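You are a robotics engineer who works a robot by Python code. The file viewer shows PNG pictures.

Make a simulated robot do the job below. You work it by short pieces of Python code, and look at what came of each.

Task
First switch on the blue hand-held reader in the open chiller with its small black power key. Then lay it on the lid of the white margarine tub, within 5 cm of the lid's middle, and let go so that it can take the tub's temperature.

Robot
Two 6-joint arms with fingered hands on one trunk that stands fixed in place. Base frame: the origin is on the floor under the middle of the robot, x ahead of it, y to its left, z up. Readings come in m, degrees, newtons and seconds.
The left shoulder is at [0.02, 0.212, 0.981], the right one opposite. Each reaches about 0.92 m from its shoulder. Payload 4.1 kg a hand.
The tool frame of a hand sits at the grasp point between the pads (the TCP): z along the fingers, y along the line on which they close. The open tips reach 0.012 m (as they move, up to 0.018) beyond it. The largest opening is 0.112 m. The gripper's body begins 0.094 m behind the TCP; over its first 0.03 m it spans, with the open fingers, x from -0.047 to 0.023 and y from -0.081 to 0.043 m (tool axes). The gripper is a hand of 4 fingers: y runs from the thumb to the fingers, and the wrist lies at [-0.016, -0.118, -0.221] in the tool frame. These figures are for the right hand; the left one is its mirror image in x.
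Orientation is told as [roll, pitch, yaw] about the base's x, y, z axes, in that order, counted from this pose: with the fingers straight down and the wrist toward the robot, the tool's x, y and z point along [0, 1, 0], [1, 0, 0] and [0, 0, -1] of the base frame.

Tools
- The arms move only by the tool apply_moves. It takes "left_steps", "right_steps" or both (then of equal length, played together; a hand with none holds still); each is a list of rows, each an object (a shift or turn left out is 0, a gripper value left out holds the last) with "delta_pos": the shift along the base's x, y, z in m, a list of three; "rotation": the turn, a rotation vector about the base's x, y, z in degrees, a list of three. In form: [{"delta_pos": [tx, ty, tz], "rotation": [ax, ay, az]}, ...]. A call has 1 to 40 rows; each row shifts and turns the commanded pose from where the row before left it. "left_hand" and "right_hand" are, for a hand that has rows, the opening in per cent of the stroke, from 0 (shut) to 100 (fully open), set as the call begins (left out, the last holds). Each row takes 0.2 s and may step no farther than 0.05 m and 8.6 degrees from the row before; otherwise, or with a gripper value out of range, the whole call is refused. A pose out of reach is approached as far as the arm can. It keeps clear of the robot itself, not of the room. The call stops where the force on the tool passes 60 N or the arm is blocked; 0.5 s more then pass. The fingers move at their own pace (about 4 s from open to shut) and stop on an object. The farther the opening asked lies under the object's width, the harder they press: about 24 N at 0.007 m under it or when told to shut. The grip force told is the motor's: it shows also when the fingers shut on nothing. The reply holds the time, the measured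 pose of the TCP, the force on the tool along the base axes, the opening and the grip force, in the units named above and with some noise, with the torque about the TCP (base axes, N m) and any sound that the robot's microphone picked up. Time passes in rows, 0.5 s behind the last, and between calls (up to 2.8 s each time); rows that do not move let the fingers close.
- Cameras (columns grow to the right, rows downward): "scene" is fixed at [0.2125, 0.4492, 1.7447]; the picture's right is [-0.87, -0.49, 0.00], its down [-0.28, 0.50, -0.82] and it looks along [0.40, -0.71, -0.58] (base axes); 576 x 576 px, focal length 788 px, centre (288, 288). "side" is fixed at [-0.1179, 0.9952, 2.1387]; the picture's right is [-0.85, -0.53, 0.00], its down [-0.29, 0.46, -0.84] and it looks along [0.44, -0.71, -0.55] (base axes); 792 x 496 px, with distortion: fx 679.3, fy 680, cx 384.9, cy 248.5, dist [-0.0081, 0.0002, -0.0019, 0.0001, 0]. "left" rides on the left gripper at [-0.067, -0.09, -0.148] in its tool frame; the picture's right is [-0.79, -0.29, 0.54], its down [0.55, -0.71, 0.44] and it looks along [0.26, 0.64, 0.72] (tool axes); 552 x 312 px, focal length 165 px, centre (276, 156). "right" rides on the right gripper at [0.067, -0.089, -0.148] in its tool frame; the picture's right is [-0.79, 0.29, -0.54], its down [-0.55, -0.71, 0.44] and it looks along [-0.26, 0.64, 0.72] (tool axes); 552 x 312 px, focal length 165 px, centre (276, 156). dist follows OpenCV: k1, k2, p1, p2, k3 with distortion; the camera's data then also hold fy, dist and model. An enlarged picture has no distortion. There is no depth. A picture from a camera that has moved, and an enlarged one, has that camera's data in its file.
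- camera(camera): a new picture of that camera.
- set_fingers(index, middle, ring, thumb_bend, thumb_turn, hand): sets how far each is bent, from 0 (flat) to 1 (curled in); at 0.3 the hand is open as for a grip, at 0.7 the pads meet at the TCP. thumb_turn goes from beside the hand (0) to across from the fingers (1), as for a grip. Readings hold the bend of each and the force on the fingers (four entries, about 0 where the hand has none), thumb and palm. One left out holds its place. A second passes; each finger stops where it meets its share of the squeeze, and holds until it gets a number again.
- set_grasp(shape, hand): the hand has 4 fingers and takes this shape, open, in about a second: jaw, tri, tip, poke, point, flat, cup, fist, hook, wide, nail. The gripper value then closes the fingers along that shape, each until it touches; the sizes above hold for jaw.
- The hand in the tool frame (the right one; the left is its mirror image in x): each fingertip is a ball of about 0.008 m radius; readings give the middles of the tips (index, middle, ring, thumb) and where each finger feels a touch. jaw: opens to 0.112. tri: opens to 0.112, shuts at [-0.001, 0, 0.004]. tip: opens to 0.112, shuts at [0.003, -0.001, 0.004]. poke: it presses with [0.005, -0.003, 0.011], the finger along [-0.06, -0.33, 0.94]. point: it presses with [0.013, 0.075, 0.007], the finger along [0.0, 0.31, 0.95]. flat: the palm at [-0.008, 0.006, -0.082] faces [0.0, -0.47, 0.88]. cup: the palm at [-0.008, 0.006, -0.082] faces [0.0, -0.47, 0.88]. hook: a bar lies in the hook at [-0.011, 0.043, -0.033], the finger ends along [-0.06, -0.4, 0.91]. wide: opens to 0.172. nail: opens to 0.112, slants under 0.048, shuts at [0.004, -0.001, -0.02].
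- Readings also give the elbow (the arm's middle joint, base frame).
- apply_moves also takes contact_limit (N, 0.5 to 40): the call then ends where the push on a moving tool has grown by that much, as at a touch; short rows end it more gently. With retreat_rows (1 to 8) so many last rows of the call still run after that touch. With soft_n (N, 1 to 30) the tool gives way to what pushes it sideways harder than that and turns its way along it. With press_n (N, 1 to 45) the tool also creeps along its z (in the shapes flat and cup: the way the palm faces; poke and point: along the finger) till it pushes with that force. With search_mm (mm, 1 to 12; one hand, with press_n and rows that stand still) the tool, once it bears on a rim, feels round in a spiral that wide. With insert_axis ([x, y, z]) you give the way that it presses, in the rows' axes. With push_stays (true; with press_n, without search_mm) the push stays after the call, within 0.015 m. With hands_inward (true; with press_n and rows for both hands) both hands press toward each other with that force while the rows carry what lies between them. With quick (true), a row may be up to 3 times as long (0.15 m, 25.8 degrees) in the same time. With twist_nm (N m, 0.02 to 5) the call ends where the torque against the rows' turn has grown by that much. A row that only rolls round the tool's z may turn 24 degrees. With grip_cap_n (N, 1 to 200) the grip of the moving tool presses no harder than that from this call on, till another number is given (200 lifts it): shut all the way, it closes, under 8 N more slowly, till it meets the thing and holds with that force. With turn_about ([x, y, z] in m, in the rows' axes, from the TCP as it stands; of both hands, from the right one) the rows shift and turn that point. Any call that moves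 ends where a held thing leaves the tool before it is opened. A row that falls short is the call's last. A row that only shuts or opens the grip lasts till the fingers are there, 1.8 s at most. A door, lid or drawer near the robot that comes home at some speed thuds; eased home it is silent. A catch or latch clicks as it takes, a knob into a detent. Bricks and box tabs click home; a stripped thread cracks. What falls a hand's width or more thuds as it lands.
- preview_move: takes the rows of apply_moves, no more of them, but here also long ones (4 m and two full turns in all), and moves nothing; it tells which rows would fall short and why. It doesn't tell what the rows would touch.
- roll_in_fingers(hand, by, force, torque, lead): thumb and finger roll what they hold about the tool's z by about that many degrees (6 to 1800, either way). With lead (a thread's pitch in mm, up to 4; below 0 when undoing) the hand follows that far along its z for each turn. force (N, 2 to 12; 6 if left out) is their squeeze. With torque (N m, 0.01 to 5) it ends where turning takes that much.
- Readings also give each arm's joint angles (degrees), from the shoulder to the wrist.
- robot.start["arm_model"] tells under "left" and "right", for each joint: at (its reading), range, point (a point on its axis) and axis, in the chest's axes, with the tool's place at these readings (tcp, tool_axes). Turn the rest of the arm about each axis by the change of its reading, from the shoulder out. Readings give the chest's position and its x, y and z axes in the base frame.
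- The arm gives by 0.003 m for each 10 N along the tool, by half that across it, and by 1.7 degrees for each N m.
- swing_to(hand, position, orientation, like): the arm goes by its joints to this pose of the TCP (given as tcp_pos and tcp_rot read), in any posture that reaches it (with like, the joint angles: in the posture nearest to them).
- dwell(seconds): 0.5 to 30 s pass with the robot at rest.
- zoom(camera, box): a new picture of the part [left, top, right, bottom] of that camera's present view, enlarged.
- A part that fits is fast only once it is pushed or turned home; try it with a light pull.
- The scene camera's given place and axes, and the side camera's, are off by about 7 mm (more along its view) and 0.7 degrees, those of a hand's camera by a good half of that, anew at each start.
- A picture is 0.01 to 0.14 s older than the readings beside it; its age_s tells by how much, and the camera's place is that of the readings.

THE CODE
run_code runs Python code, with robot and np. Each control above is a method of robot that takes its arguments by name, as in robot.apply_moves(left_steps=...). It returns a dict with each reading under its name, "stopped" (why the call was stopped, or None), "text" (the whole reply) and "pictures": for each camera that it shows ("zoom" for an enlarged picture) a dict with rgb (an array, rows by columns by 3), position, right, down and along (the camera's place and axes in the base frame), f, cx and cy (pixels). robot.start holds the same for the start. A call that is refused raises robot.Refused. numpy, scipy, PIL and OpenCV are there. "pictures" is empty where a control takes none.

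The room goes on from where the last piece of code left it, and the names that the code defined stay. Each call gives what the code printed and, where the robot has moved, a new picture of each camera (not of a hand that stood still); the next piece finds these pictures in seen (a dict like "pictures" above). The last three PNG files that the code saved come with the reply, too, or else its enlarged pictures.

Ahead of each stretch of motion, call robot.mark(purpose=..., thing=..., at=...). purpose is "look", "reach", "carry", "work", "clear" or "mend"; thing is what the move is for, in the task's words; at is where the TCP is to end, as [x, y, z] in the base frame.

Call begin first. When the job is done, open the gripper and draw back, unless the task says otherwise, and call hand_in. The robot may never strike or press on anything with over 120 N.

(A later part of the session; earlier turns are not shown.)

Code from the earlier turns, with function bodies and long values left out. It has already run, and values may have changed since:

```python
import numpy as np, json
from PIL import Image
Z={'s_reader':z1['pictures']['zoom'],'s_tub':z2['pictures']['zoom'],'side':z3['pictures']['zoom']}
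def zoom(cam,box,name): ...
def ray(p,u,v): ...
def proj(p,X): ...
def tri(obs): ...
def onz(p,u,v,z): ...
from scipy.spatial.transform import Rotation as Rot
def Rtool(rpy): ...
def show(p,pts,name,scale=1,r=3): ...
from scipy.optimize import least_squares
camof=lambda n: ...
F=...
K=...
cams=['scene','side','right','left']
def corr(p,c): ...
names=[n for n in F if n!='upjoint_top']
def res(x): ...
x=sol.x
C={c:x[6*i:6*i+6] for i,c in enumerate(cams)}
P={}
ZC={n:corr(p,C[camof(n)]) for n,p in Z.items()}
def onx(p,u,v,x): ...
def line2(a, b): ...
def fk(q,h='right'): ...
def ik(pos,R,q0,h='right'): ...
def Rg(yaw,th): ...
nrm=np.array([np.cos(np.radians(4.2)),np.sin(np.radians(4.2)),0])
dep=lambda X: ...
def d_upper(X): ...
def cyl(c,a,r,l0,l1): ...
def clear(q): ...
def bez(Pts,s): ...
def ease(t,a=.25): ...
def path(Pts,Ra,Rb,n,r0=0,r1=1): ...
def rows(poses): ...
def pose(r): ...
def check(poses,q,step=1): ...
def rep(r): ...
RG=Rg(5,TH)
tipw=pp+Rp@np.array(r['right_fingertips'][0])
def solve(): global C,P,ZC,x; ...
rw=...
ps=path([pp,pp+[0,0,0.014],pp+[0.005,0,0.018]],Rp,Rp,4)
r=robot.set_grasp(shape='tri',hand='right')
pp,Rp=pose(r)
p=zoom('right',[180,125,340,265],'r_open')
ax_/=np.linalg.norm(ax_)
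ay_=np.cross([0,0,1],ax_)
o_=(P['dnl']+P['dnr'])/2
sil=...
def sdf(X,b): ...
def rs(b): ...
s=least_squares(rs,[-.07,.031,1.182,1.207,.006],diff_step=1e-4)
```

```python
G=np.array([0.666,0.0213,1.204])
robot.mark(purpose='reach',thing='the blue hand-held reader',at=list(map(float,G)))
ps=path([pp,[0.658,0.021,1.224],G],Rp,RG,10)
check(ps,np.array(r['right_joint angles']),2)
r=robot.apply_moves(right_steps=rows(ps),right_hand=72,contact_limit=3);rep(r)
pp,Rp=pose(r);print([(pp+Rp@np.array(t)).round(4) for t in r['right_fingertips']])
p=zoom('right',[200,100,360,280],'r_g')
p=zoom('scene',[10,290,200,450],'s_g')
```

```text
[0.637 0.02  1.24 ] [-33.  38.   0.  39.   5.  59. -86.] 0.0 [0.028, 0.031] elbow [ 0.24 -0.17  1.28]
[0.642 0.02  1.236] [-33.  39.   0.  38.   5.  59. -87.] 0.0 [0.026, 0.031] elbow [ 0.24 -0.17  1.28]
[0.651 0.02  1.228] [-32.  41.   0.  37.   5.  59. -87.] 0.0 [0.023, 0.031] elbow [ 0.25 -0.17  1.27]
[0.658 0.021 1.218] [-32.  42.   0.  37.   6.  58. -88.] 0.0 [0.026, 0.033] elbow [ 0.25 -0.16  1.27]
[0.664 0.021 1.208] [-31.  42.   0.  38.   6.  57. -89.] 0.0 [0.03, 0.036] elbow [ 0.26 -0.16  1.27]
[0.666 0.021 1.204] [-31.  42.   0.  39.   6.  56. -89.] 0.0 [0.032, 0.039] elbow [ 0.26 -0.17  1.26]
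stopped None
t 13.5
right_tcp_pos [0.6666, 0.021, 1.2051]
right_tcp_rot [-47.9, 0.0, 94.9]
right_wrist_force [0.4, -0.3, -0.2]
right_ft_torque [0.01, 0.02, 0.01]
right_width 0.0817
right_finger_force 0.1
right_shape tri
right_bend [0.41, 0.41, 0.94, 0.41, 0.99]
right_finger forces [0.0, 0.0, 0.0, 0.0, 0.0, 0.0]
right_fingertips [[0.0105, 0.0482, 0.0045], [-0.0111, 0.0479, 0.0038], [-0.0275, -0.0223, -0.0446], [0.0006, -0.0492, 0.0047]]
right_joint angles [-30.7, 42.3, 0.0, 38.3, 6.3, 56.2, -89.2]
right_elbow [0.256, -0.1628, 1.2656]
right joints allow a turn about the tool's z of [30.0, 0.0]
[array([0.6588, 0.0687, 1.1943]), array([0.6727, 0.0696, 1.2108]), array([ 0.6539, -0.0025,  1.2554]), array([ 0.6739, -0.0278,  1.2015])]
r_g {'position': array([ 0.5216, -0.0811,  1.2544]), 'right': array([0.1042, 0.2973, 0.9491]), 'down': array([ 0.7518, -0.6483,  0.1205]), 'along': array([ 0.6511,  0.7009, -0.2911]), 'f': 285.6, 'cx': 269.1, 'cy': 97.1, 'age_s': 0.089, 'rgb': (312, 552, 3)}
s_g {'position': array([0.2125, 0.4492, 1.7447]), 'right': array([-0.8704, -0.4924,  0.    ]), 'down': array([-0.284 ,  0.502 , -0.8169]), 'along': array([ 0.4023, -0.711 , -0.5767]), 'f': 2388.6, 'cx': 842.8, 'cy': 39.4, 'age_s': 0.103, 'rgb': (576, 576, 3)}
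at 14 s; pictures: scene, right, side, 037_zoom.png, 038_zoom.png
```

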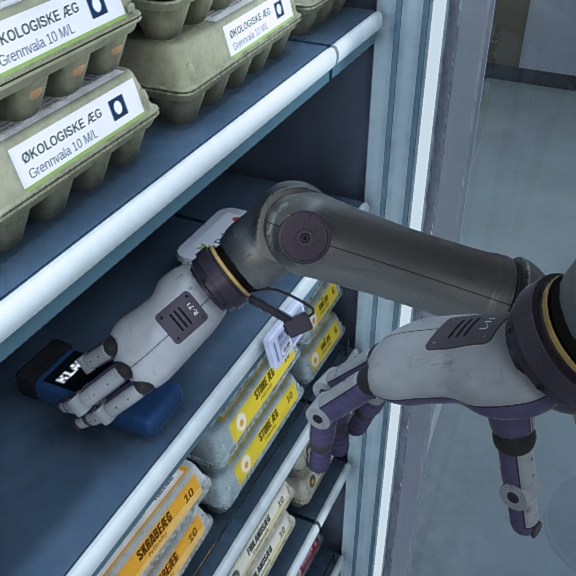

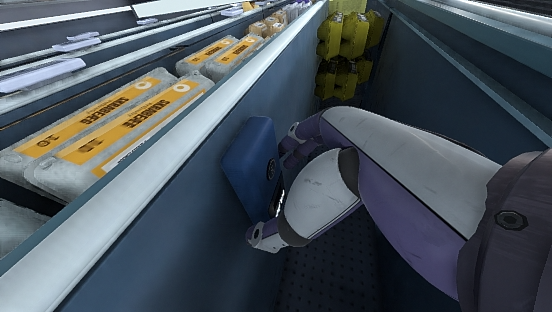

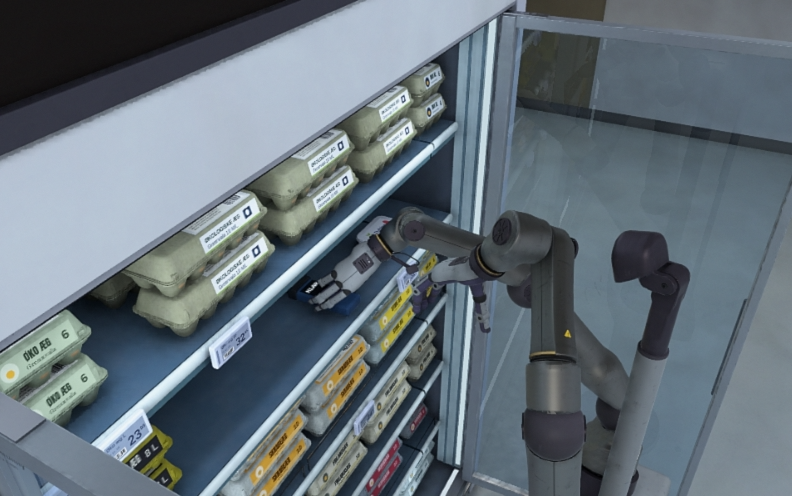

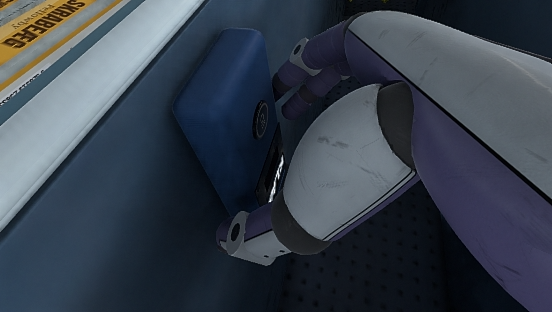

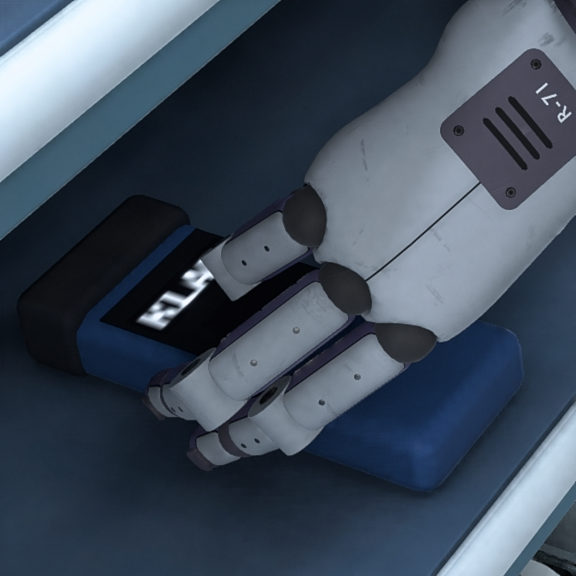

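```python
robot.mark(purpose='reach',thing='the blue hand-held reader',at=[0.6665,0.021,1.200])
r=robot.apply_moves(right_steps=[{'delta_pos':[0,0,-0.002]},{'delta_pos':[0,0,-0.0015]},{'delta_pos':[0,0,-0.001]},{'delta_pos':[0,0,-0.0005]}],right_hand=64,contact_limit=2.5);rep(r)
pp,Rp=pose(r);print([(pp+Rp@np.array(t)).round(4) for t in r['right_fingertips']])
if pp[2]<1.2025 and max(r['right_finger forces'])<3:
    r=robot.apply_moves(right_steps=[{},{},{}],right_hand=45,grip_cap_n=16);rep(r)
    pp,Rp=pose(r);print([(pp+Rp@np.array(t)).round(4) for t in r['right_fingertips']])
p=zoom('right',[200,100,360,280],'r_g')
p=zoom('scene',[10,290,200,450],'s_g')
```

```text
stopped None
t 14.6
right_tcp_pos [0.6671, 0.0231, 1.1997]
right_tcp_rot [-48.2, 0.0, 94.9]
right_wrist_force [-0.6, 0.4, 1.2]
right_ft_torque [0.06, -0.01, -0.06]
right_width 0.0724
right_finger_force 0.0
right_shape tri
right_bend [0.44, 0.45, 0.94, 0.44, 0.99]
right_finger forces [1.2, 0.0, 0.0, 0.0, 0.1, 0.1]
right_fingertips [[0.0103, 0.0437, 0.0059], [-0.0116, 0.0436, 0.0036], [-0.0268, -0.0213, -0.0446], [0.0004, -0.0439, 0.0037]]
right_touch [[0.0147, 0.0466, 0.0125], None, None, None]
right_joint angles [-30.6, 41.7, 0.0, 40.5, 6.6, 54.6, -89.6]
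right_elbow [0.2559, -0.1687, 1.2674]
right joints allow a turn about the tool's z of [30.0, 0.0]
[array([0.6609, 0.0664, 1.1881]), array([0.6738, 0.0674, 1.2059]), array([6.5360e-01, 6.0000e-04, 1.2494e+00]), array([ 0.6733, -0.0204,  1.1969])]
stopped None
t 16.1
right_tcp_pos [0.667, 0.0234, 1.1995]
right_tcp_rot [-48.1, 0.0, 94.8]
right_wrist_force [0.0, 1.3, 1.0]
right_mean force [0.05, 0.27, 0.71]
right_ft_torque [0.02, 0.0, 0.0]
right_width 0.0557
right_finger_force 16.2
right_shape tri
right_bend [0.49, 0.49, 1.0, 0.51, 1.0]
right_finger forces [7.5, 8.3, 0.1, 0.0, 14.6, 0.1]
right_fingertips [[0.0089, 0.0371, 0.0048], [-0.0109, 0.0372, 0.004], [-0.0274, -0.0253, -0.0613], [0.0002, -0.0368, 0.0028]]
right_touch [[0.0108, 0.0318, 0.0056], [-0.0108, 0.0315, 0.0037], None, [0.0007, -0.0312, 0.0037]]
right_joint angles [-30.6, 41.7, 0.0, 40.5, 6.5, 54.6, -89.6]
right_elbow [0.2559, -0.1687, 1.2674]
right joints allow a turn about the tool's z of [30.0, 0.0]
[array([0.6615, 0.0602, 1.1897]), array([0.6741, 0.0613, 1.2049]), array([ 0.6419, -0.0041,  1.2608]), array([ 0.672 , -0.0131,  1.1975])]
r_g {'position': array([ 0.521 , -0.0825,  1.2487]), 'right': array([0.1037, 0.2983, 0.9488]), 'down': array([ 0.7512, -0.6487,  0.1219]), 'along': array([ 0.6519,  0.7001, -0.2913]), 'f': 285.6, 'cx': 269.1, 'cy': 97.1, 'age_s': 0.089, 'rgb': (312, 552, 3)}
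s_g {'position': array([0.2125, 0.4492, 1.7447]), 'right': array([-0.8704, -0.4924,  0.    ]), 'down': array([-0.284 ,  0.502 , -0.8169]), 'along': array([ 0.4023, -0.711 , -0.5767]), 'f': 2388.6, 'cx': 842.8, 'cy': 39.4, 'age_s': 0.103, 'rgb': (576, 576, 3)}
at 16 s; pictures: scene, right, side, 042_zoom.png, 043_zoom.png
```

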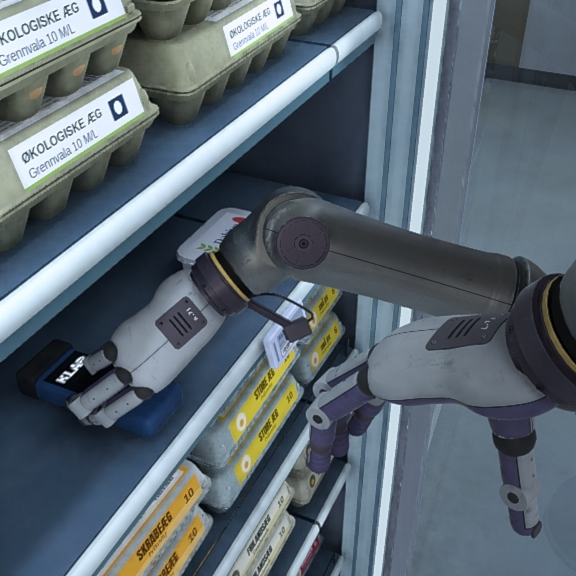

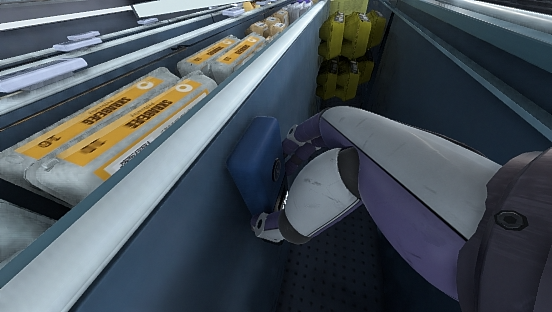

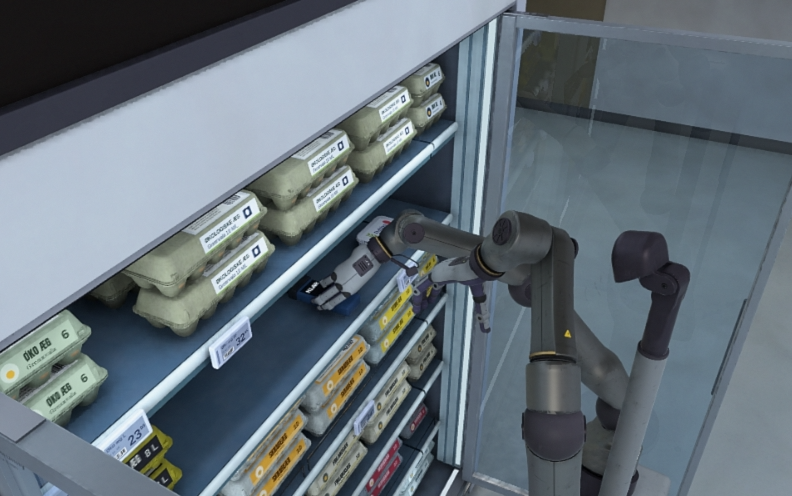

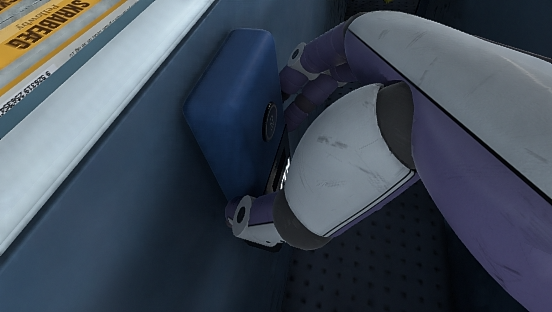

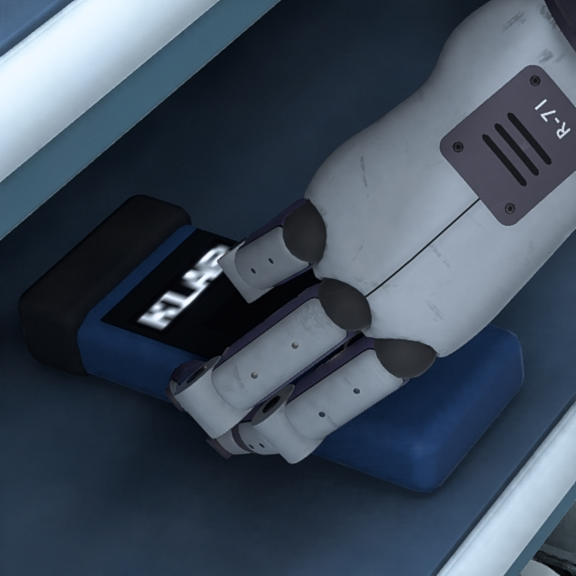

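```python
Gp,GR=pose(r)
cen0=o_+ax_*0.008;cen0[2]=1.1935
cen_t=GR.T@(cen0-Gp)
lab=np.array([onz(ZC['s_tub'],u,v,1.2348) for u,v in [(240,115),(406,154),(106,255),(282,299)]]);lid=lab.mean(0);print('lid',lid)
print('upper edge',line2((ZC['s_up'],(20,575),(452,205)),(ZC['r_up'],(63,0),(277,200))))
dep=lambda X:(np.array(X)-[0.567,0.1,0])@nrm
def d_upper(X):
    d=dep(X);z=X[2]
    return min(np.hypot(max(-d,0),max(1.414-z,0)),np.hypot(d+0.002,z-1.442)-0.013)
RP=Rot.from_euler('z',-25,degrees=True).as_matrix()@GR
place=lid-RP@cen_t+np.array([-0.004,0,0]);place[2]=1.2535;print(place)
over=place+[0,0,0.011]
mid=np.array([0.645,-0.055,1.264]);RM=Rot.from_euler('z',-8,degrees=True).as_matrix()@GR
ps1=path([Gp,Gp+[0,0,0.03],[0.645,0.005,1.258],mid],GR,RM,10,0.25,1)
ps2=path([mid,[0.645,-0.13,1.269],[0.655,-0.20,1.269],over],RM,RP,14)
q=np.array(r['right_joint angles']);check(ps1+ps2[1:],q)
pv=robot.preview_move(right_steps=rows(ps1)+rows(ps2));print(pv['text'])
```

```text
lid [ 0.6797   -0.236625  1.2348  ]
upper edge [array([0.568, 0.1  , 1.416]), array([ 0.5986, -0.3   ,  1.4146])]
[ 0.66859225 -0.23190064  1.2535    ]
[0.667 0.023 1.2  ] [-31.  42.   0.  40.   6.  55. -89.] 0.0 [0.034, 0.041] elbow [ 0.26 -0.17  1.27]
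[0.667 0.023 1.202] [-31.  42.   0.  39.   6.  55. -89.] 0.0 [0.032, 0.039] elbow [ 0.26 -0.16  1.27]
[0.666 0.023 1.209] [-31.  43.   0.  36.   6.  57. -88.] 0.0 [0.028, 0.033] elbow [ 0.26 -0.16  1.26]
[0.664 0.02  1.22 ] [-31.  44.   0.  33.   5.  60. -88.] 0.0 [0.02, 0.027] elbow [ 0.26 -0.16  1.26]
[0.66  0.015 1.231] [-32.  43.   0.  31.   4.  62. -86.] 0.0 [0.015, 0.023] elbow [ 0.26 -0.16  1.26]
[0.656 0.007 1.241] [-32.  42.   0.  31.   3.  62. -85.] 0.0 [0.017, 0.02] elbow [ 0.25 -0.16  1.27]
[ 0.652 -0.005  1.249] [-32.  40.   0.  33.   2.  62. -83.] 0.0 [0.018, 0.018] elbow [ 0.25 -0.17  1.27]
[ 0.648 -0.019  1.256] [-32.  39.   0.  35.   1.  62. -82.] 0.0 [0.021, 0.017] elbow [ 0.24 -0.18  1.28]
[ 0.646 -0.037  1.261] [-31.  37.   0.  36.  -0.  61. -82.] 0.0 [0.025, 0.016] elbow [ 0.24 -0.19  1.28]
[ 0.645 -0.05   1.263] [-30.  35.   0.  38.  -1.  61. -81.] 0.0 [0.028, 0.016] elbow [ 0.23 -0.19  1.29]
[ 0.645 -0.055  1.264] [-30.  35.   0.  38.  -1.  61. -81.] 0.0 [0.029, 0.016] elbow [ 0.23 -0.2   1.29]
[ 0.645 -0.058  1.264] [-30.  35.   0.  39.  -1.  61. -81.] 0.0 [0.03, 0.016] elbow [ 0.23 -0.2   1.29]
[ 0.645 -0.067  1.265] [-29.  34.   0.  39.  -1.  60. -81.] 0.0 [0.031, 0.016] elbow [ 0.23 -0.2   1.29]
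[ 0.645 -0.082  1.266] [-28.  33.   0.  41.  -1.  60. -81.] 0.0 [0.034, 0.016] elbow [ 0.22 -0.21  1.29]
[ 0.646 -0.102  1.267] [-27.  32.   0.  41.  -1.  60. -81.] 0.0 [0.038, 0.017] elbow [ 0.22 -0.22  1.29]
[ 0.648 -0.122  1.267] [-25.  31.   0.  42.  -2.  60. -81.] 0.0 [0.041, 0.017] elbow [ 0.22 -0.23  1.3 ]
[ 0.649 -0.141  1.268] [-24.  30.   0.  42.  -2.  60. -81.] 0.0 [0.043, 0.017] elbow [ 0.22 -0.23  1.3 ]
[ 0.652 -0.16   1.268] [-23.  30.   0.  42.  -2.  60. -81.] 0.0 [0.045, 0.017] elbow [ 0.22 -0.24  1.3 ]
[ 0.654 -0.177  1.268] [-21.  29.   0.  41.  -3.  60. -81.] 0.0 [0.047, 0.017] elbow [ 0.22 -0.24  1.29]
[ 0.657 -0.192  1.267] [-20.  29.   0.  41.  -3.  60. -81.] 0.0 [0.048, 0.016] elbow [ 0.22 -0.25  1.29]
[ 0.66  -0.206  1.267] [-19.  30.   0.  40.  -4.  61. -80.] 0.0 [0.048, 0.015] elbow [ 0.22 -0.25  1.29]
[ 0.664 -0.219  1.266] [-18.  30.   0.  39.  -4.  61. -80.] 0.0 [0.048, 0.014] elbow [ 0.23 -0.25  1.29]
[ 0.666 -0.226  1.265] [-18.  30.   0.  38.  -5.  60. -79.] 0.0 [0.048, 0.014] elbow [ 0.23 -0.25  1.29]
[ 0.668 -0.231  1.265] [-17.  30.   0.  38.  -5.  60. -79.] 0.0 [0.047, 0.014] elbow [ 0.23 -0.25  1.29]
[ 0.669 -0.232  1.264] [-17.  31.   0.  38.  -5.  60. -79.] 0.0 [0.047, 0.014] elbow [ 0.23 -0.25  1.29]
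every row is in reach
right fingertips at the last pose, as now bent (base frame): [[0.679, -0.199, 1.253], [0.691, -0.203, 1.269], [0.635, -0.248, 1.325], [0.658, -0.269, 1.262]]
at 16 s; pictures: scene, side
```

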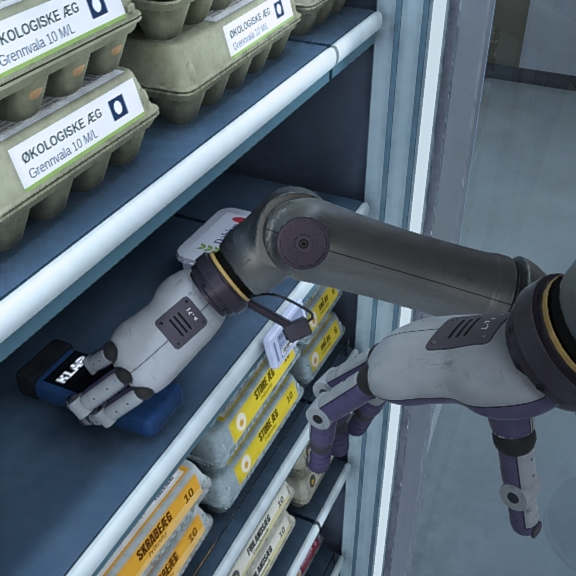

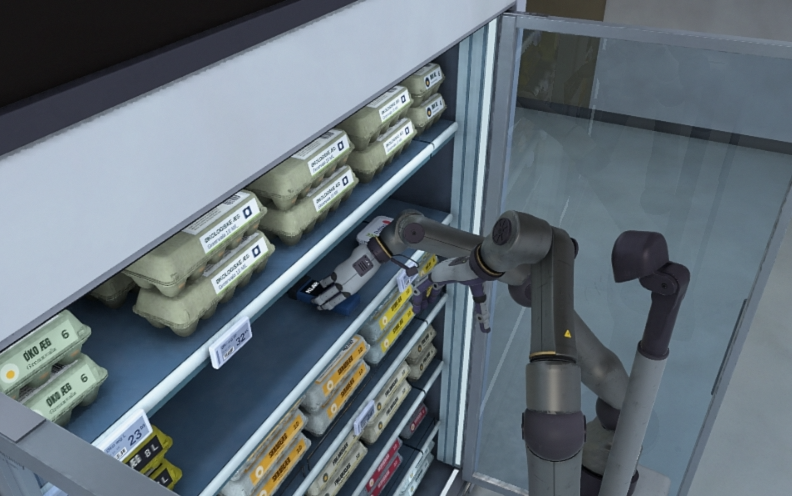

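```python
robot.mark(purpose='carry',thing='the blue reader, to the lid of the white margarine tub',at=list(map(float,place)))
mid=np.array([0.637,-0.055,1.265])
ps1=path([Gp,Gp+[-0.002,0,0.027],[0.636,0.005,1.257],mid],GR,RM,10,0.2,1)
r=robot.apply_moves(right_steps=rows(ps1));rep(r);print([l for l in r['text'].split('\n') if 'heard' in l])
def carried(X,r):
    pp,Rp=pose(r);return pp+Rp@GR.T@(X-Gp)
p=zoom('right',[200,100,360,280],'r_c')
p=zoom('scene',[50,100,380,430],'s_c');show(corr(p,C['scene']),[carried(P[k],r) for k in('key','dnl','dnr','dfl','dfr')],'a.png',1,3)
Image.fromarray(np.vstack([Z['r_g']['rgb'],Z['r_c']['rgb']]).astype(np.uint8)).save('b.png')
```

```text
stopped None
t 18.4
right_tcp_pos [0.6368, -0.0572, 1.2639]
right_tcp_rot [-48.0, 0.2, 86.6]
right_wrist_force [0.1, -0.3, -2.2]
right_ft_torque [0.02, 0.0, 0.02]
right_width 0.0556
right_finger_force 16.4
right_shape tri
right_bend [0.49, 0.49, 1.0, 0.52, 1.0]
right_finger forces [7.1, 7.7, 0.1, 0.0, 14.9, 0.0]
right_fingertips [[0.0093, 0.036, 0.0054], [-0.0109, 0.0372, 0.004], [-0.0276, -0.0239, -0.0629], [0.0006, -0.0377, 0.0027]]
right_touch [[0.0083, 0.0309, 0.0039], [-0.0111, 0.0316, 0.0039], None, [0.0003, -0.0311, 0.0036]]
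right_joint angles [-30.4, 32.8, 0.0, 42.4, -1.2, 59.3, -80.9]
right_elbow [0.2221, -0.2027, 1.2921]
right joints allow a turn about the tool's z of [30.0, 0.0]
[]
r_c {'position': array([ 0.4785, -0.1373,  1.3147]), 'right': array([0.1488, 0.2818, 0.9479]), 'down': array([ 0.6501, -0.7502,  0.1209]), 'along': array([ 0.7451,  0.5981, -0.2949]), 'f': 285.6, 'cx': 269.1, 'cy': 97.1, 'age_s': 0.106, 'rgb': (312, 552, 3)}
s_c {'position': array([0.2125, 0.4492, 1.7447]), 'right': array([-0.8704, -0.4924,  0.    ]), 'down': array([-0.284 ,  0.502 , -0.8169]), 'along': array([ 0.4023, -0.711 , -0.5767]), 'f': 1375.2, 'cx': 415.4, 'cy': 328.1, 'age_s': 0.087, 'rgb': (576, 576, 3)}
at 18 s; pictures: scene, right, side, a.png, b.png
```

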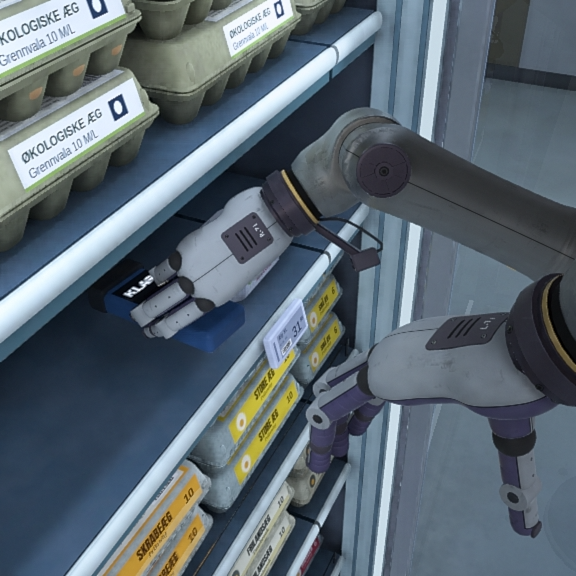

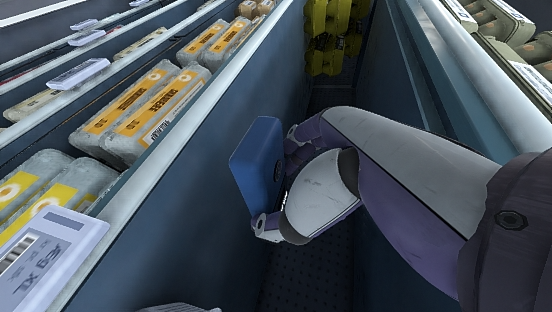

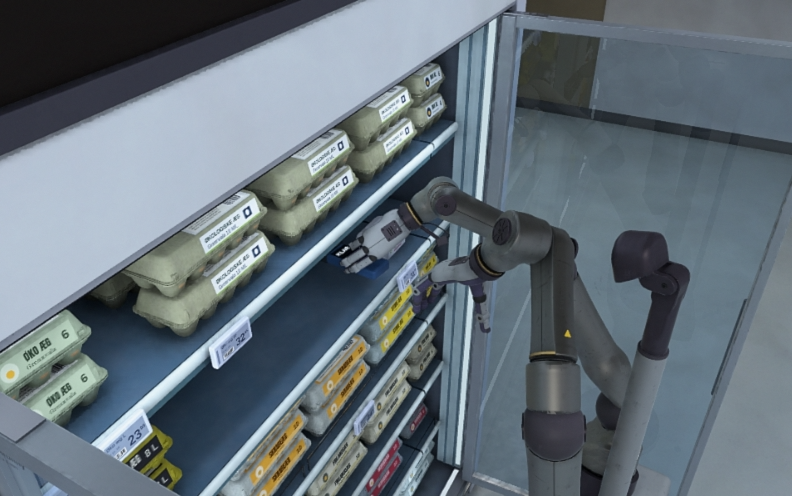

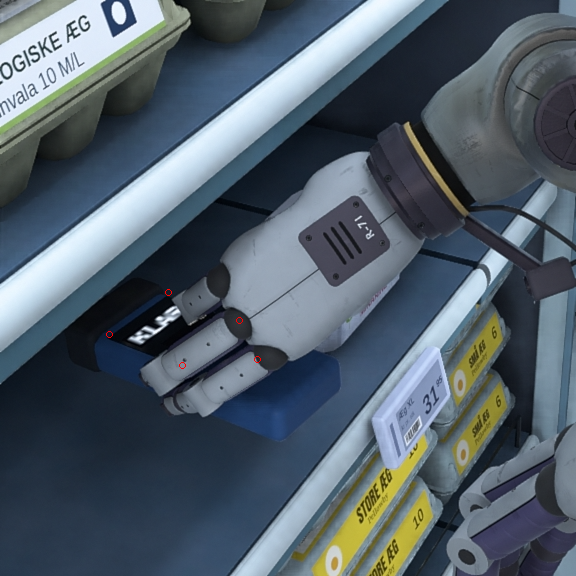

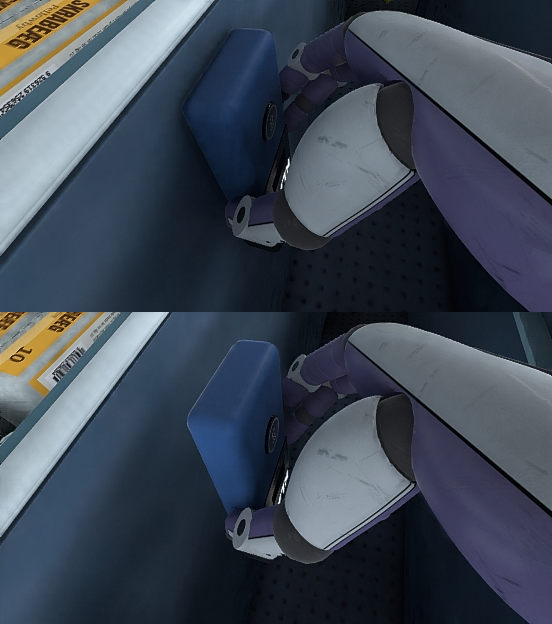

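```python
pp,Rp=pose(r)
ps2=path([pp,[0.638,-0.13,1.270],[0.652,-0.21,1.270],over],Rp,RP,12)
r=robot.apply_moves(right_steps=rows(ps2));rep(r)
p=zoom('right',[180,90,380,300],'r_o')
pp,Rp=pose(r)
if r['stopped'] is None and np.linalg.norm(np.array(r['right_wrist_force'])-[0,0,-2])<2.0 and np.linalg.norm(pp-over)<0.006:
    rw=[{'delta_pos':[0,0,-0.003]}]*2+[{'delta_pos':[0,0,-0.0015]}]*8
    r=robot.apply_moves(right_steps=rw,contact_limit=3);rep(r);print([l for l in r['text'].split('\n') if 'heard' in l])
p=zoom('right',[180,90,380,300],'r_p')
p=zoom('scene',[140,130,330,320],'s_p')
```

```text
stopped None
t 21.2
right_tcp_pos [0.669, -0.2324, 1.265]
right_tcp_rot [-48.1, 0.2, 70.2]
right_wrist_force [0.4, -0.7, -2.7]
right_ft_torque [0.0, 0.04, 0.03]
right_width 0.0556
right_finger_force 15.7
right_shape tri
right_bend [0.49, 0.49, 1.0, 0.52, 1.0]
right_finger forces [7.0, 7.7, 0.0, 0.0, 14.9, 0.1]
right_fingertips [[0.0093, 0.036, 0.0054], [-0.0109, 0.0372, 0.004], [-0.0276, -0.0239, -0.0629], [0.0006, -0.0377, 0.0027]]
right_touch [[0.0088, 0.031, 0.0048], [-0.0116, 0.031, 0.0041], None, [-0.0006, -0.0311, 0.003]]
right_joint angles [-17.2, 30.7, 0.0, 37.7, -5.1, 60.8, -79.2]
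right_elbow [0.2306, -0.2535, 1.2853]
right joints allow a turn about the tool's z of [20.0, 0.0]
r_o {'position': array([ 0.4936, -0.2638,  1.3157]), 'right': array([0.2212, 0.2287, 0.9481]), 'down': array([ 0.4091, -0.9043,  0.1227]), 'along': array([ 0.8853,  0.3607, -0.2935]), 'f': 244.8, 'cx': 270.1, 'cy': 98.1, 'age_s': 0.099, 'rgb': (312, 552, 3)}
stopped stopped in row 9 (right hand): the force on the tool changed by as much as was asked; the commanded pose now lies on the row's line, as far along as the tool got
t 23.4
right_tcp_pos [0.6689, -0.2314, 1.2527]
right_tcp_rot [-48.1, 0.1, 70.2]
right_wrist_force [0.4, 0.4, -1.3]
right_ft_torque [0.02, -0.01, 0.0]
right_width 0.0556
right_finger_force 15.2
right_shape tri
right_bend [0.49, 0.5, 1.0, 0.52, 1.0]
right_finger forces [7.0, 8.1, 0.0, 0.0, 15.1, 0.0]
right_fingertips [[0.0093, 0.036, 0.0054], [-0.0108, 0.0354, 0.0037], [-0.0276, -0.0239, -0.0629], [0.0006, -0.0377, 0.0027]]
right_touch [[0.0081, 0.0309, 0.004], [-0.011, 0.0316, 0.0041], None, [0.0002, -0.0308, 0.0022]]
right_joint angles [-16.8, 28.8, 0.0, 43.5, -4.9, 56.8, -79.3]
right_elbow [0.2201, -0.2592, 1.2911]
right joints allow a turn about the tool's z of [20.0, 0.0]
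[]
r_p {'position': array([ 0.494 , -0.2627,  1.3046]), 'right': array([0.2186, 0.2301, 0.9483]), 'down': array([ 0.4113, -0.903 ,  0.1244]), 'along': array([ 0.8848,  0.363 , -0.2921]), 'f': 244.8, 'cx': 270.1, 'cy': 98.1, 'age_s': 0.086, 'rgb': (312, 552, 3)}
s_p {'position': array([0.2125, 0.4492, 1.7447]), 'right': array([-0.8704, -0.4924,  0.    ]), 'down': array([-0.284 ,  0.502 , -0.8169]), 'along': array([ 0.4023, -0.711 , -0.5767]), 'f': 2388.6, 'cx': 448.7, 'cy': 479.0, 'age_s': 0.1, 'rgb': (576, 576, 3)}
at 23 s; pictures: scene, right, side, 052_zoom.png, 054_zoom.png, 055_zoom.png
```

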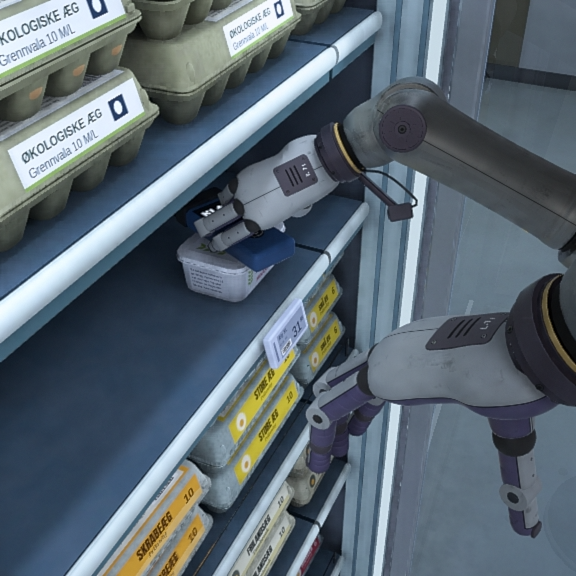

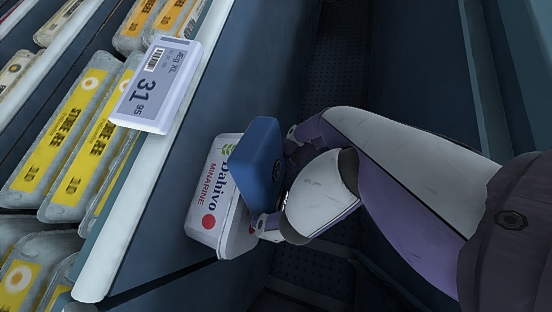

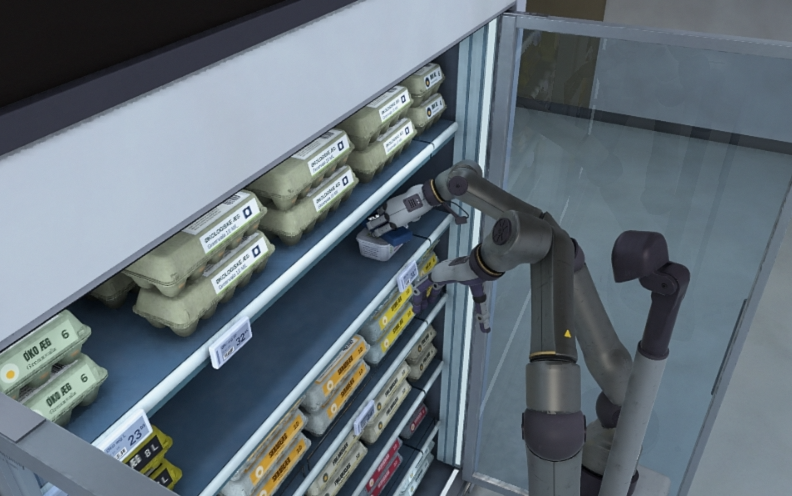

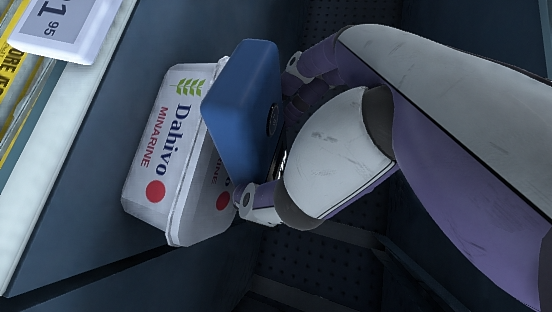

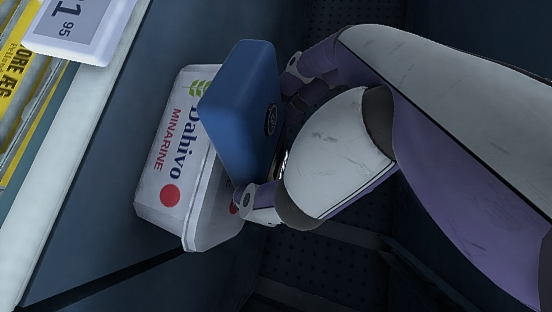

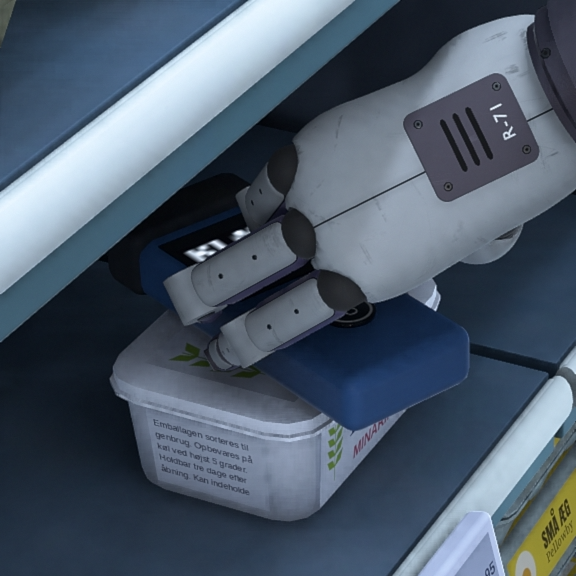

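```python
pp,Rp=pose(r);back=-np.array([np.cos(np.radians(-20)),np.sin(np.radians(-20)),0])
s0=pp+[0,0,0.004];end=s0+back*0.185+[0,0,0.04]
ps=path([s0,s0+back*0.035+[0,0,0.022],s0+back*0.10+[0,0,0.04],end],Rp,Rp,11)
check(ps,np.array(r['right_joint angles']),2)
robot.mark(purpose='clear',thing='the blue reader on the lid of the margarine tub',at=list(map(float,end)))
rw=[{},{},{'delta_pos':[0,0,0.001]},{'delta_pos':[0,0,0.0015]},{'delta_pos':[0,0,0.0015]}]+rows(ps)
r=robot.apply_moves(right_steps=rw,right_hand=100);rep(r);print([l for l in r['text'].split('\n') if 'heard' in l])
p=zoom('scene',[160,170,310,320],'s_f')
p=zoom('right',[200,110,320,220],'r_f')
```

```text
[ 0.669 -0.231  1.257] [-17.  29.   0.  41.  -5.  58. -79.] 0.0 [0.049, 0.021] elbow [ 0.23 -0.26  1.29]
[ 0.66  -0.228  1.262] [-18.  28.   0.  44.  -6.  57. -78.] 0.0 [0.055, 0.021] elbow [ 0.21 -0.26  1.3 ]
[ 0.629 -0.217  1.276] [-21.  22.   0.  53.  -9.  55. -74.] 0.0 [0.08, 0.038] elbow [ 0.18 -0.27  1.31]
[ 0.589 -0.202  1.287] [-25.  15.   0.  63. -13.  52. -68.] 0.0 [0.116, 0.069] elbow [ 0.14 -0.28  1.33]
[ 0.54  -0.184  1.295] [-31.   8.   0.  75. -20.  49. -60.] 0.0 [0.162, 0.115] elbow [ 0.09 -0.3   1.34]
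[ 0.5   -0.17   1.297] [-36.   2.   0.  84. -26.  49. -51.] 0.0 [0.199, 0.153] elbow [ 0.06 -0.31  1.34]
stopped None
t 28.3
right_tcp_pos [0.4957, -0.1684, 1.2972]
right_tcp_rot [-48.0, -0.1, 70.0]
right_wrist_force [-0.2, 0.0, -0.6]
right_ft_torque [0.0, -0.03, 0.02]
right_width 0.1071
right_finger_force 0.1
right_shape tri
right_bend [0.3, 0.3, 0.94, 0.33, 0.97]
right_finger forces [0.1, 0.0, 0.1, 0.0, 0.0, 0.1]
right_fingertips [[0.0124, 0.0632, 0.0036], [-0.0114, 0.0636, 0.0052], [-0.0276, -0.0212, -0.0452], [0.0, -0.0636, 0.002]]
right_joint angles [-37.1, 1.3, 0.0, 85.1, -26.7, 48.4, -50.0]
right_elbow [0.058, -0.3121, 1.3381]
right joints allow a turn about the tool's z of [20.0, -60.0]
[]
s_f {'position': array([0.2125, 0.4492, 1.7447]), 'right': array([-0.8704, -0.4924,  0.    ]), 'down': array([-0.284 ,  0.502 , -0.8169]), 'along': array([ 0.4023, -0.711 , -0.5767]), 'f': 3025.5, 'cx': 491.5, 'cy': 453.1, 'age_s': 0.116, 'rgb': (576, 576, 3)}
r_f {'position': array([ 0.3185, -0.2005,  1.3465]), 'right': array([0.2191, 0.2245, 0.9496]), 'down': array([ 0.4077, -0.9053,  0.12  ]), 'along': array([ 0.8865,  0.3608, -0.2899]), 'f': 467.4, 'cx': 321.4, 'cy': 130.5, 'age_s': 0.102, 'rgb': (312, 552, 3)}
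at 28 s; pictures: scene, right, side, 058_zoom.png, 059_zoom.png
```

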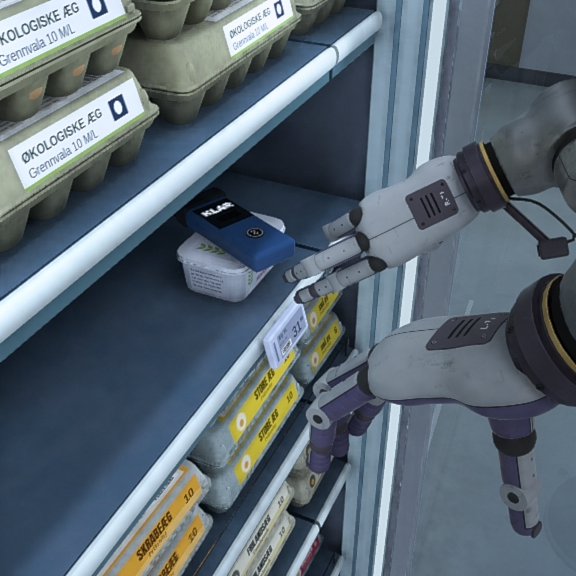

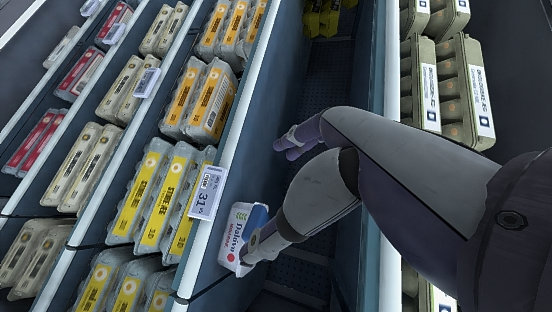

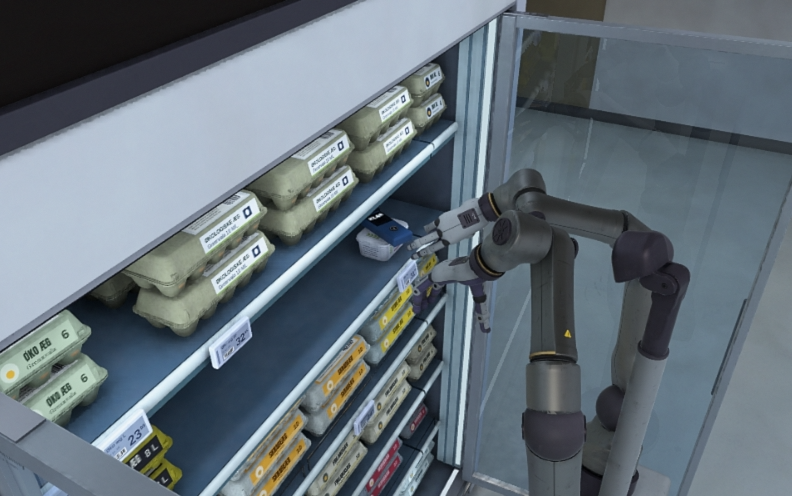

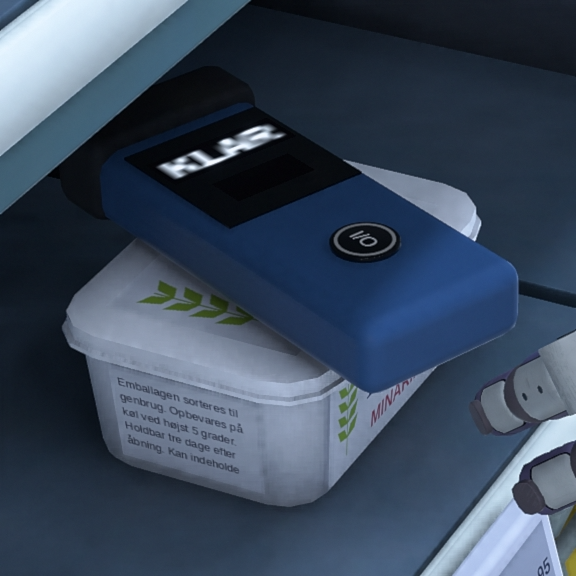

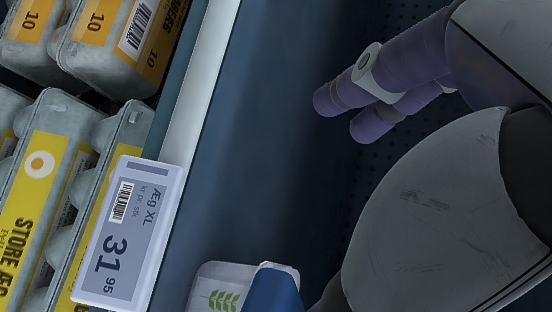

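```python
r=robot.dwell(seconds=4);print([l for l in r['text'].split('\n') if 'heard' in l])
p=corr(zoom('scene',[160,170,310,320],'s_f'),C['scene'])
a,b,c,d=[onz(p,u,v,1.2613) for u,v in [(231,228),(362,173),(124,158),(252,108)]]
axn=(c+d-a-b);axn/=np.linalg.norm(axn);cen=(a+b)/2+axn*.008
print(cen,lid,np.linalg.norm((cen-lid)[:2]),np.linalg.norm(a-b))
```

```text
[]
s_f {'position': array([0.2125, 0.4492, 1.7447]), 'right': array([-0.8704, -0.4924,  0.    ]), 'down': array([-0.284 ,  0.502 , -0.8169]), 'along': array([ 0.4023, -0.711 , -0.5767]), 'f': 3025.5, 'cx': 491.5, 'cy': 453.1, 'age_s': 0.116, 'rgb': (576, 576, 3)}
[ 0.67510242 -0.23388837  1.2613    ] [ 0.6797   -0.236625  1.2348  ] 0.00535041275497237 0.051184567986845425
at 32 s; pictures: scene, side, 062_zoom.png
```

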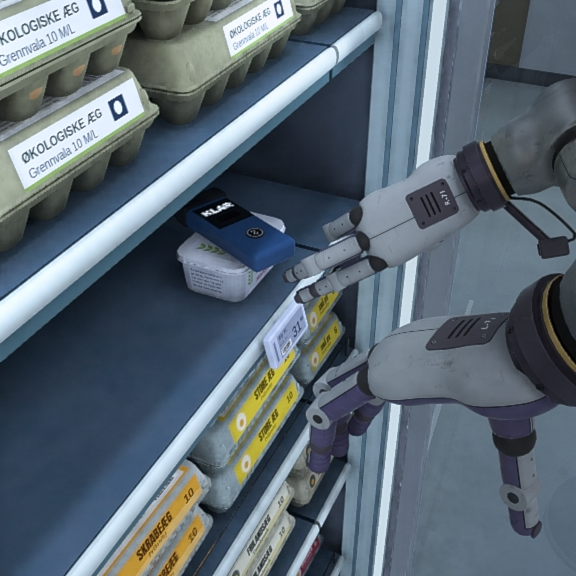

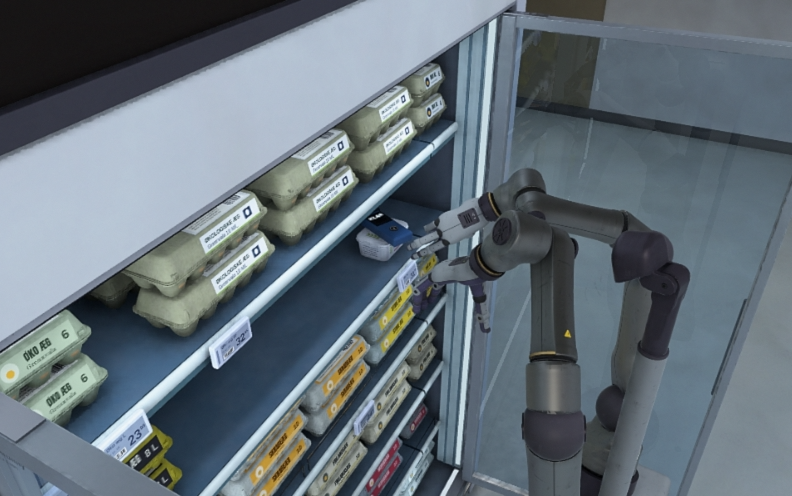

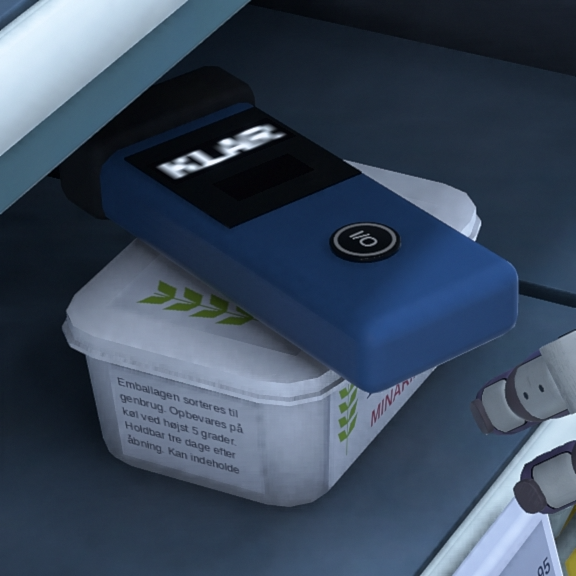

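```python
r=robot.dwell(seconds=8);print(r['t'],[l for l in r['text'].split('\n') if 'heard' in l])
p=zoom('scene',[180,175,276,271],'s_f2')
```

```text
40.3 []
s_f2 {'position': array([0.2125, 0.4492, 1.7447]), 'right': array([-0.8704, -0.4924,  0.    ]), 'down': array([-0.284 ,  0.502 , -0.8169]), 'along': array([ 0.4023, -0.711 , -0.5767]), 'f': 4727.4, 'cx': 648.0, 'cy': 678.0, 'age_s': 0.116, 'rgb': (576, 576, 3)}
at 40 s; pictures: scene, side, 065_zoom.png
```

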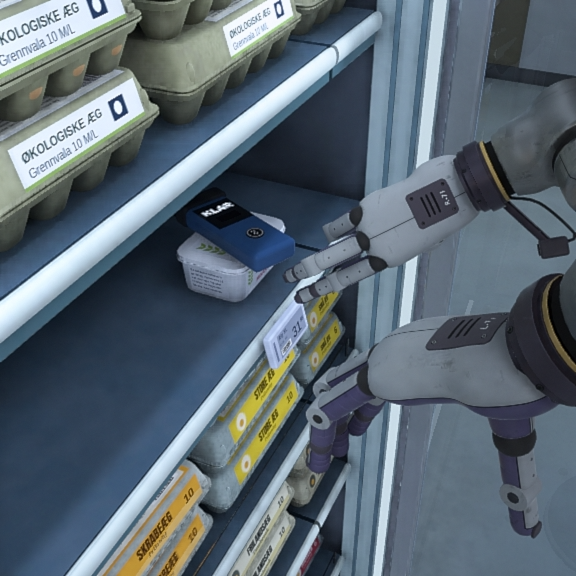

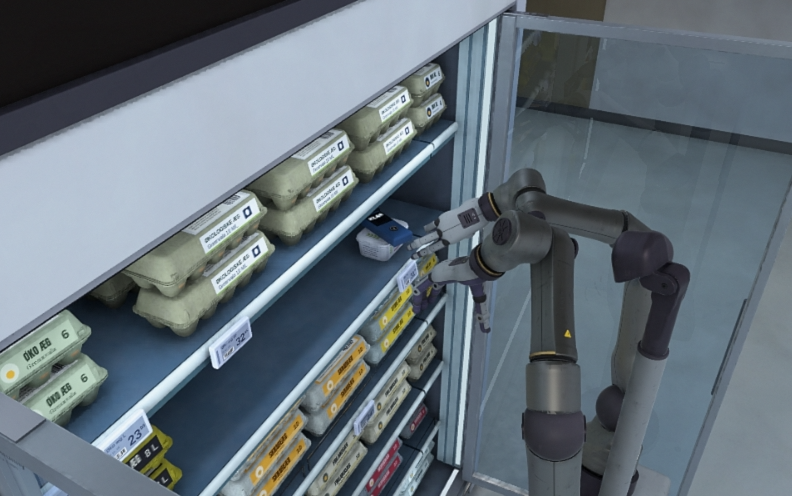

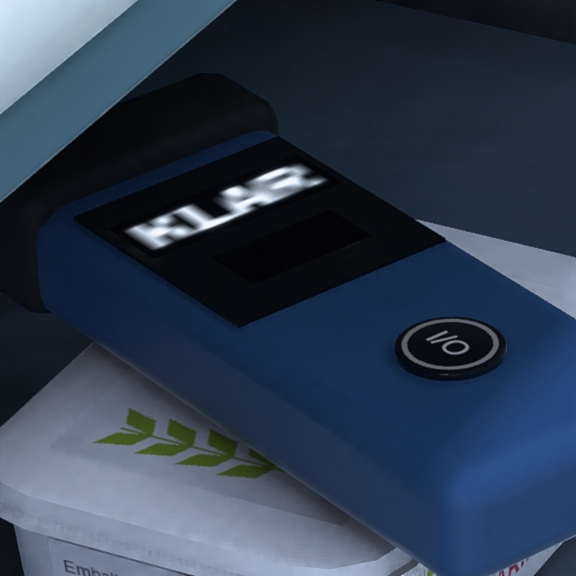

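```python
r=robot.dwell(seconds=20);print(r['t'],[l for l in r['text'].split('\n') if 'heard' in l])
p=zoom('scene',[180,175,276,271],'s_f3')
Image.fromarray(np.clip(np.array(p['rgb']).astype(float)*5,0,255).astype(np.uint8)).save('a.png')
p=zoom('side',[340,195,440,275],'d_f');Image.fromarray(np.array(p['rgb']).astype(np.uint8)).save('b.png')
p=zoom('left',[305,0,395,65],'l_f');Image.fromarray(np.vstack([Z['l_tub']['rgb'],p['rgb']]).astype(np.uint8)).save('c.png')
```

```text
60.3 []
s_f3 {'position': array([0.2125, 0.4492, 1.7447]), 'right': array([-0.8704, -0.4924,  0.    ]), 'down': array([-0.284 ,  0.502 , -0.8169]), 'along': array([ 0.4023, -0.711 , -0.5767]), 'f': 4727.4, 'cx': 648.0, 'cy': 678.0, 'age_s': 0.116, 'rgb': (576, 576, 3)}
d_f {'position': array([-0.1179,  0.9952,  2.1387]), 'right': array([-0.8477, -0.5304,  0.    ]), 'down': array([-0.2896,  0.4628, -0.8378]), 'along': array([ 0.4444, -0.7103, -0.5459]), 'f': 4236.7, 'cx': 364.2, 'cy': 333.1, 'age_s': 0.088, 'rgb': (498, 792, 3)}
l_f {'position': array([0.2096, 0.04  , 1.4951]), 'right': array([-0.361 , -0.7627, -0.5367]), 'down': array([-0.6542,  0.6173, -0.4372]), 'along': array([ 0.6647,  0.1933, -0.7218]), 'f': 791.0, 'cx': -79.2, 'cy': 748.8, 'age_s': 0.11, 'rgb': (312, 552, 3)}
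at 60 s; pictures: scene, side, a.png, b.png, c.png
```

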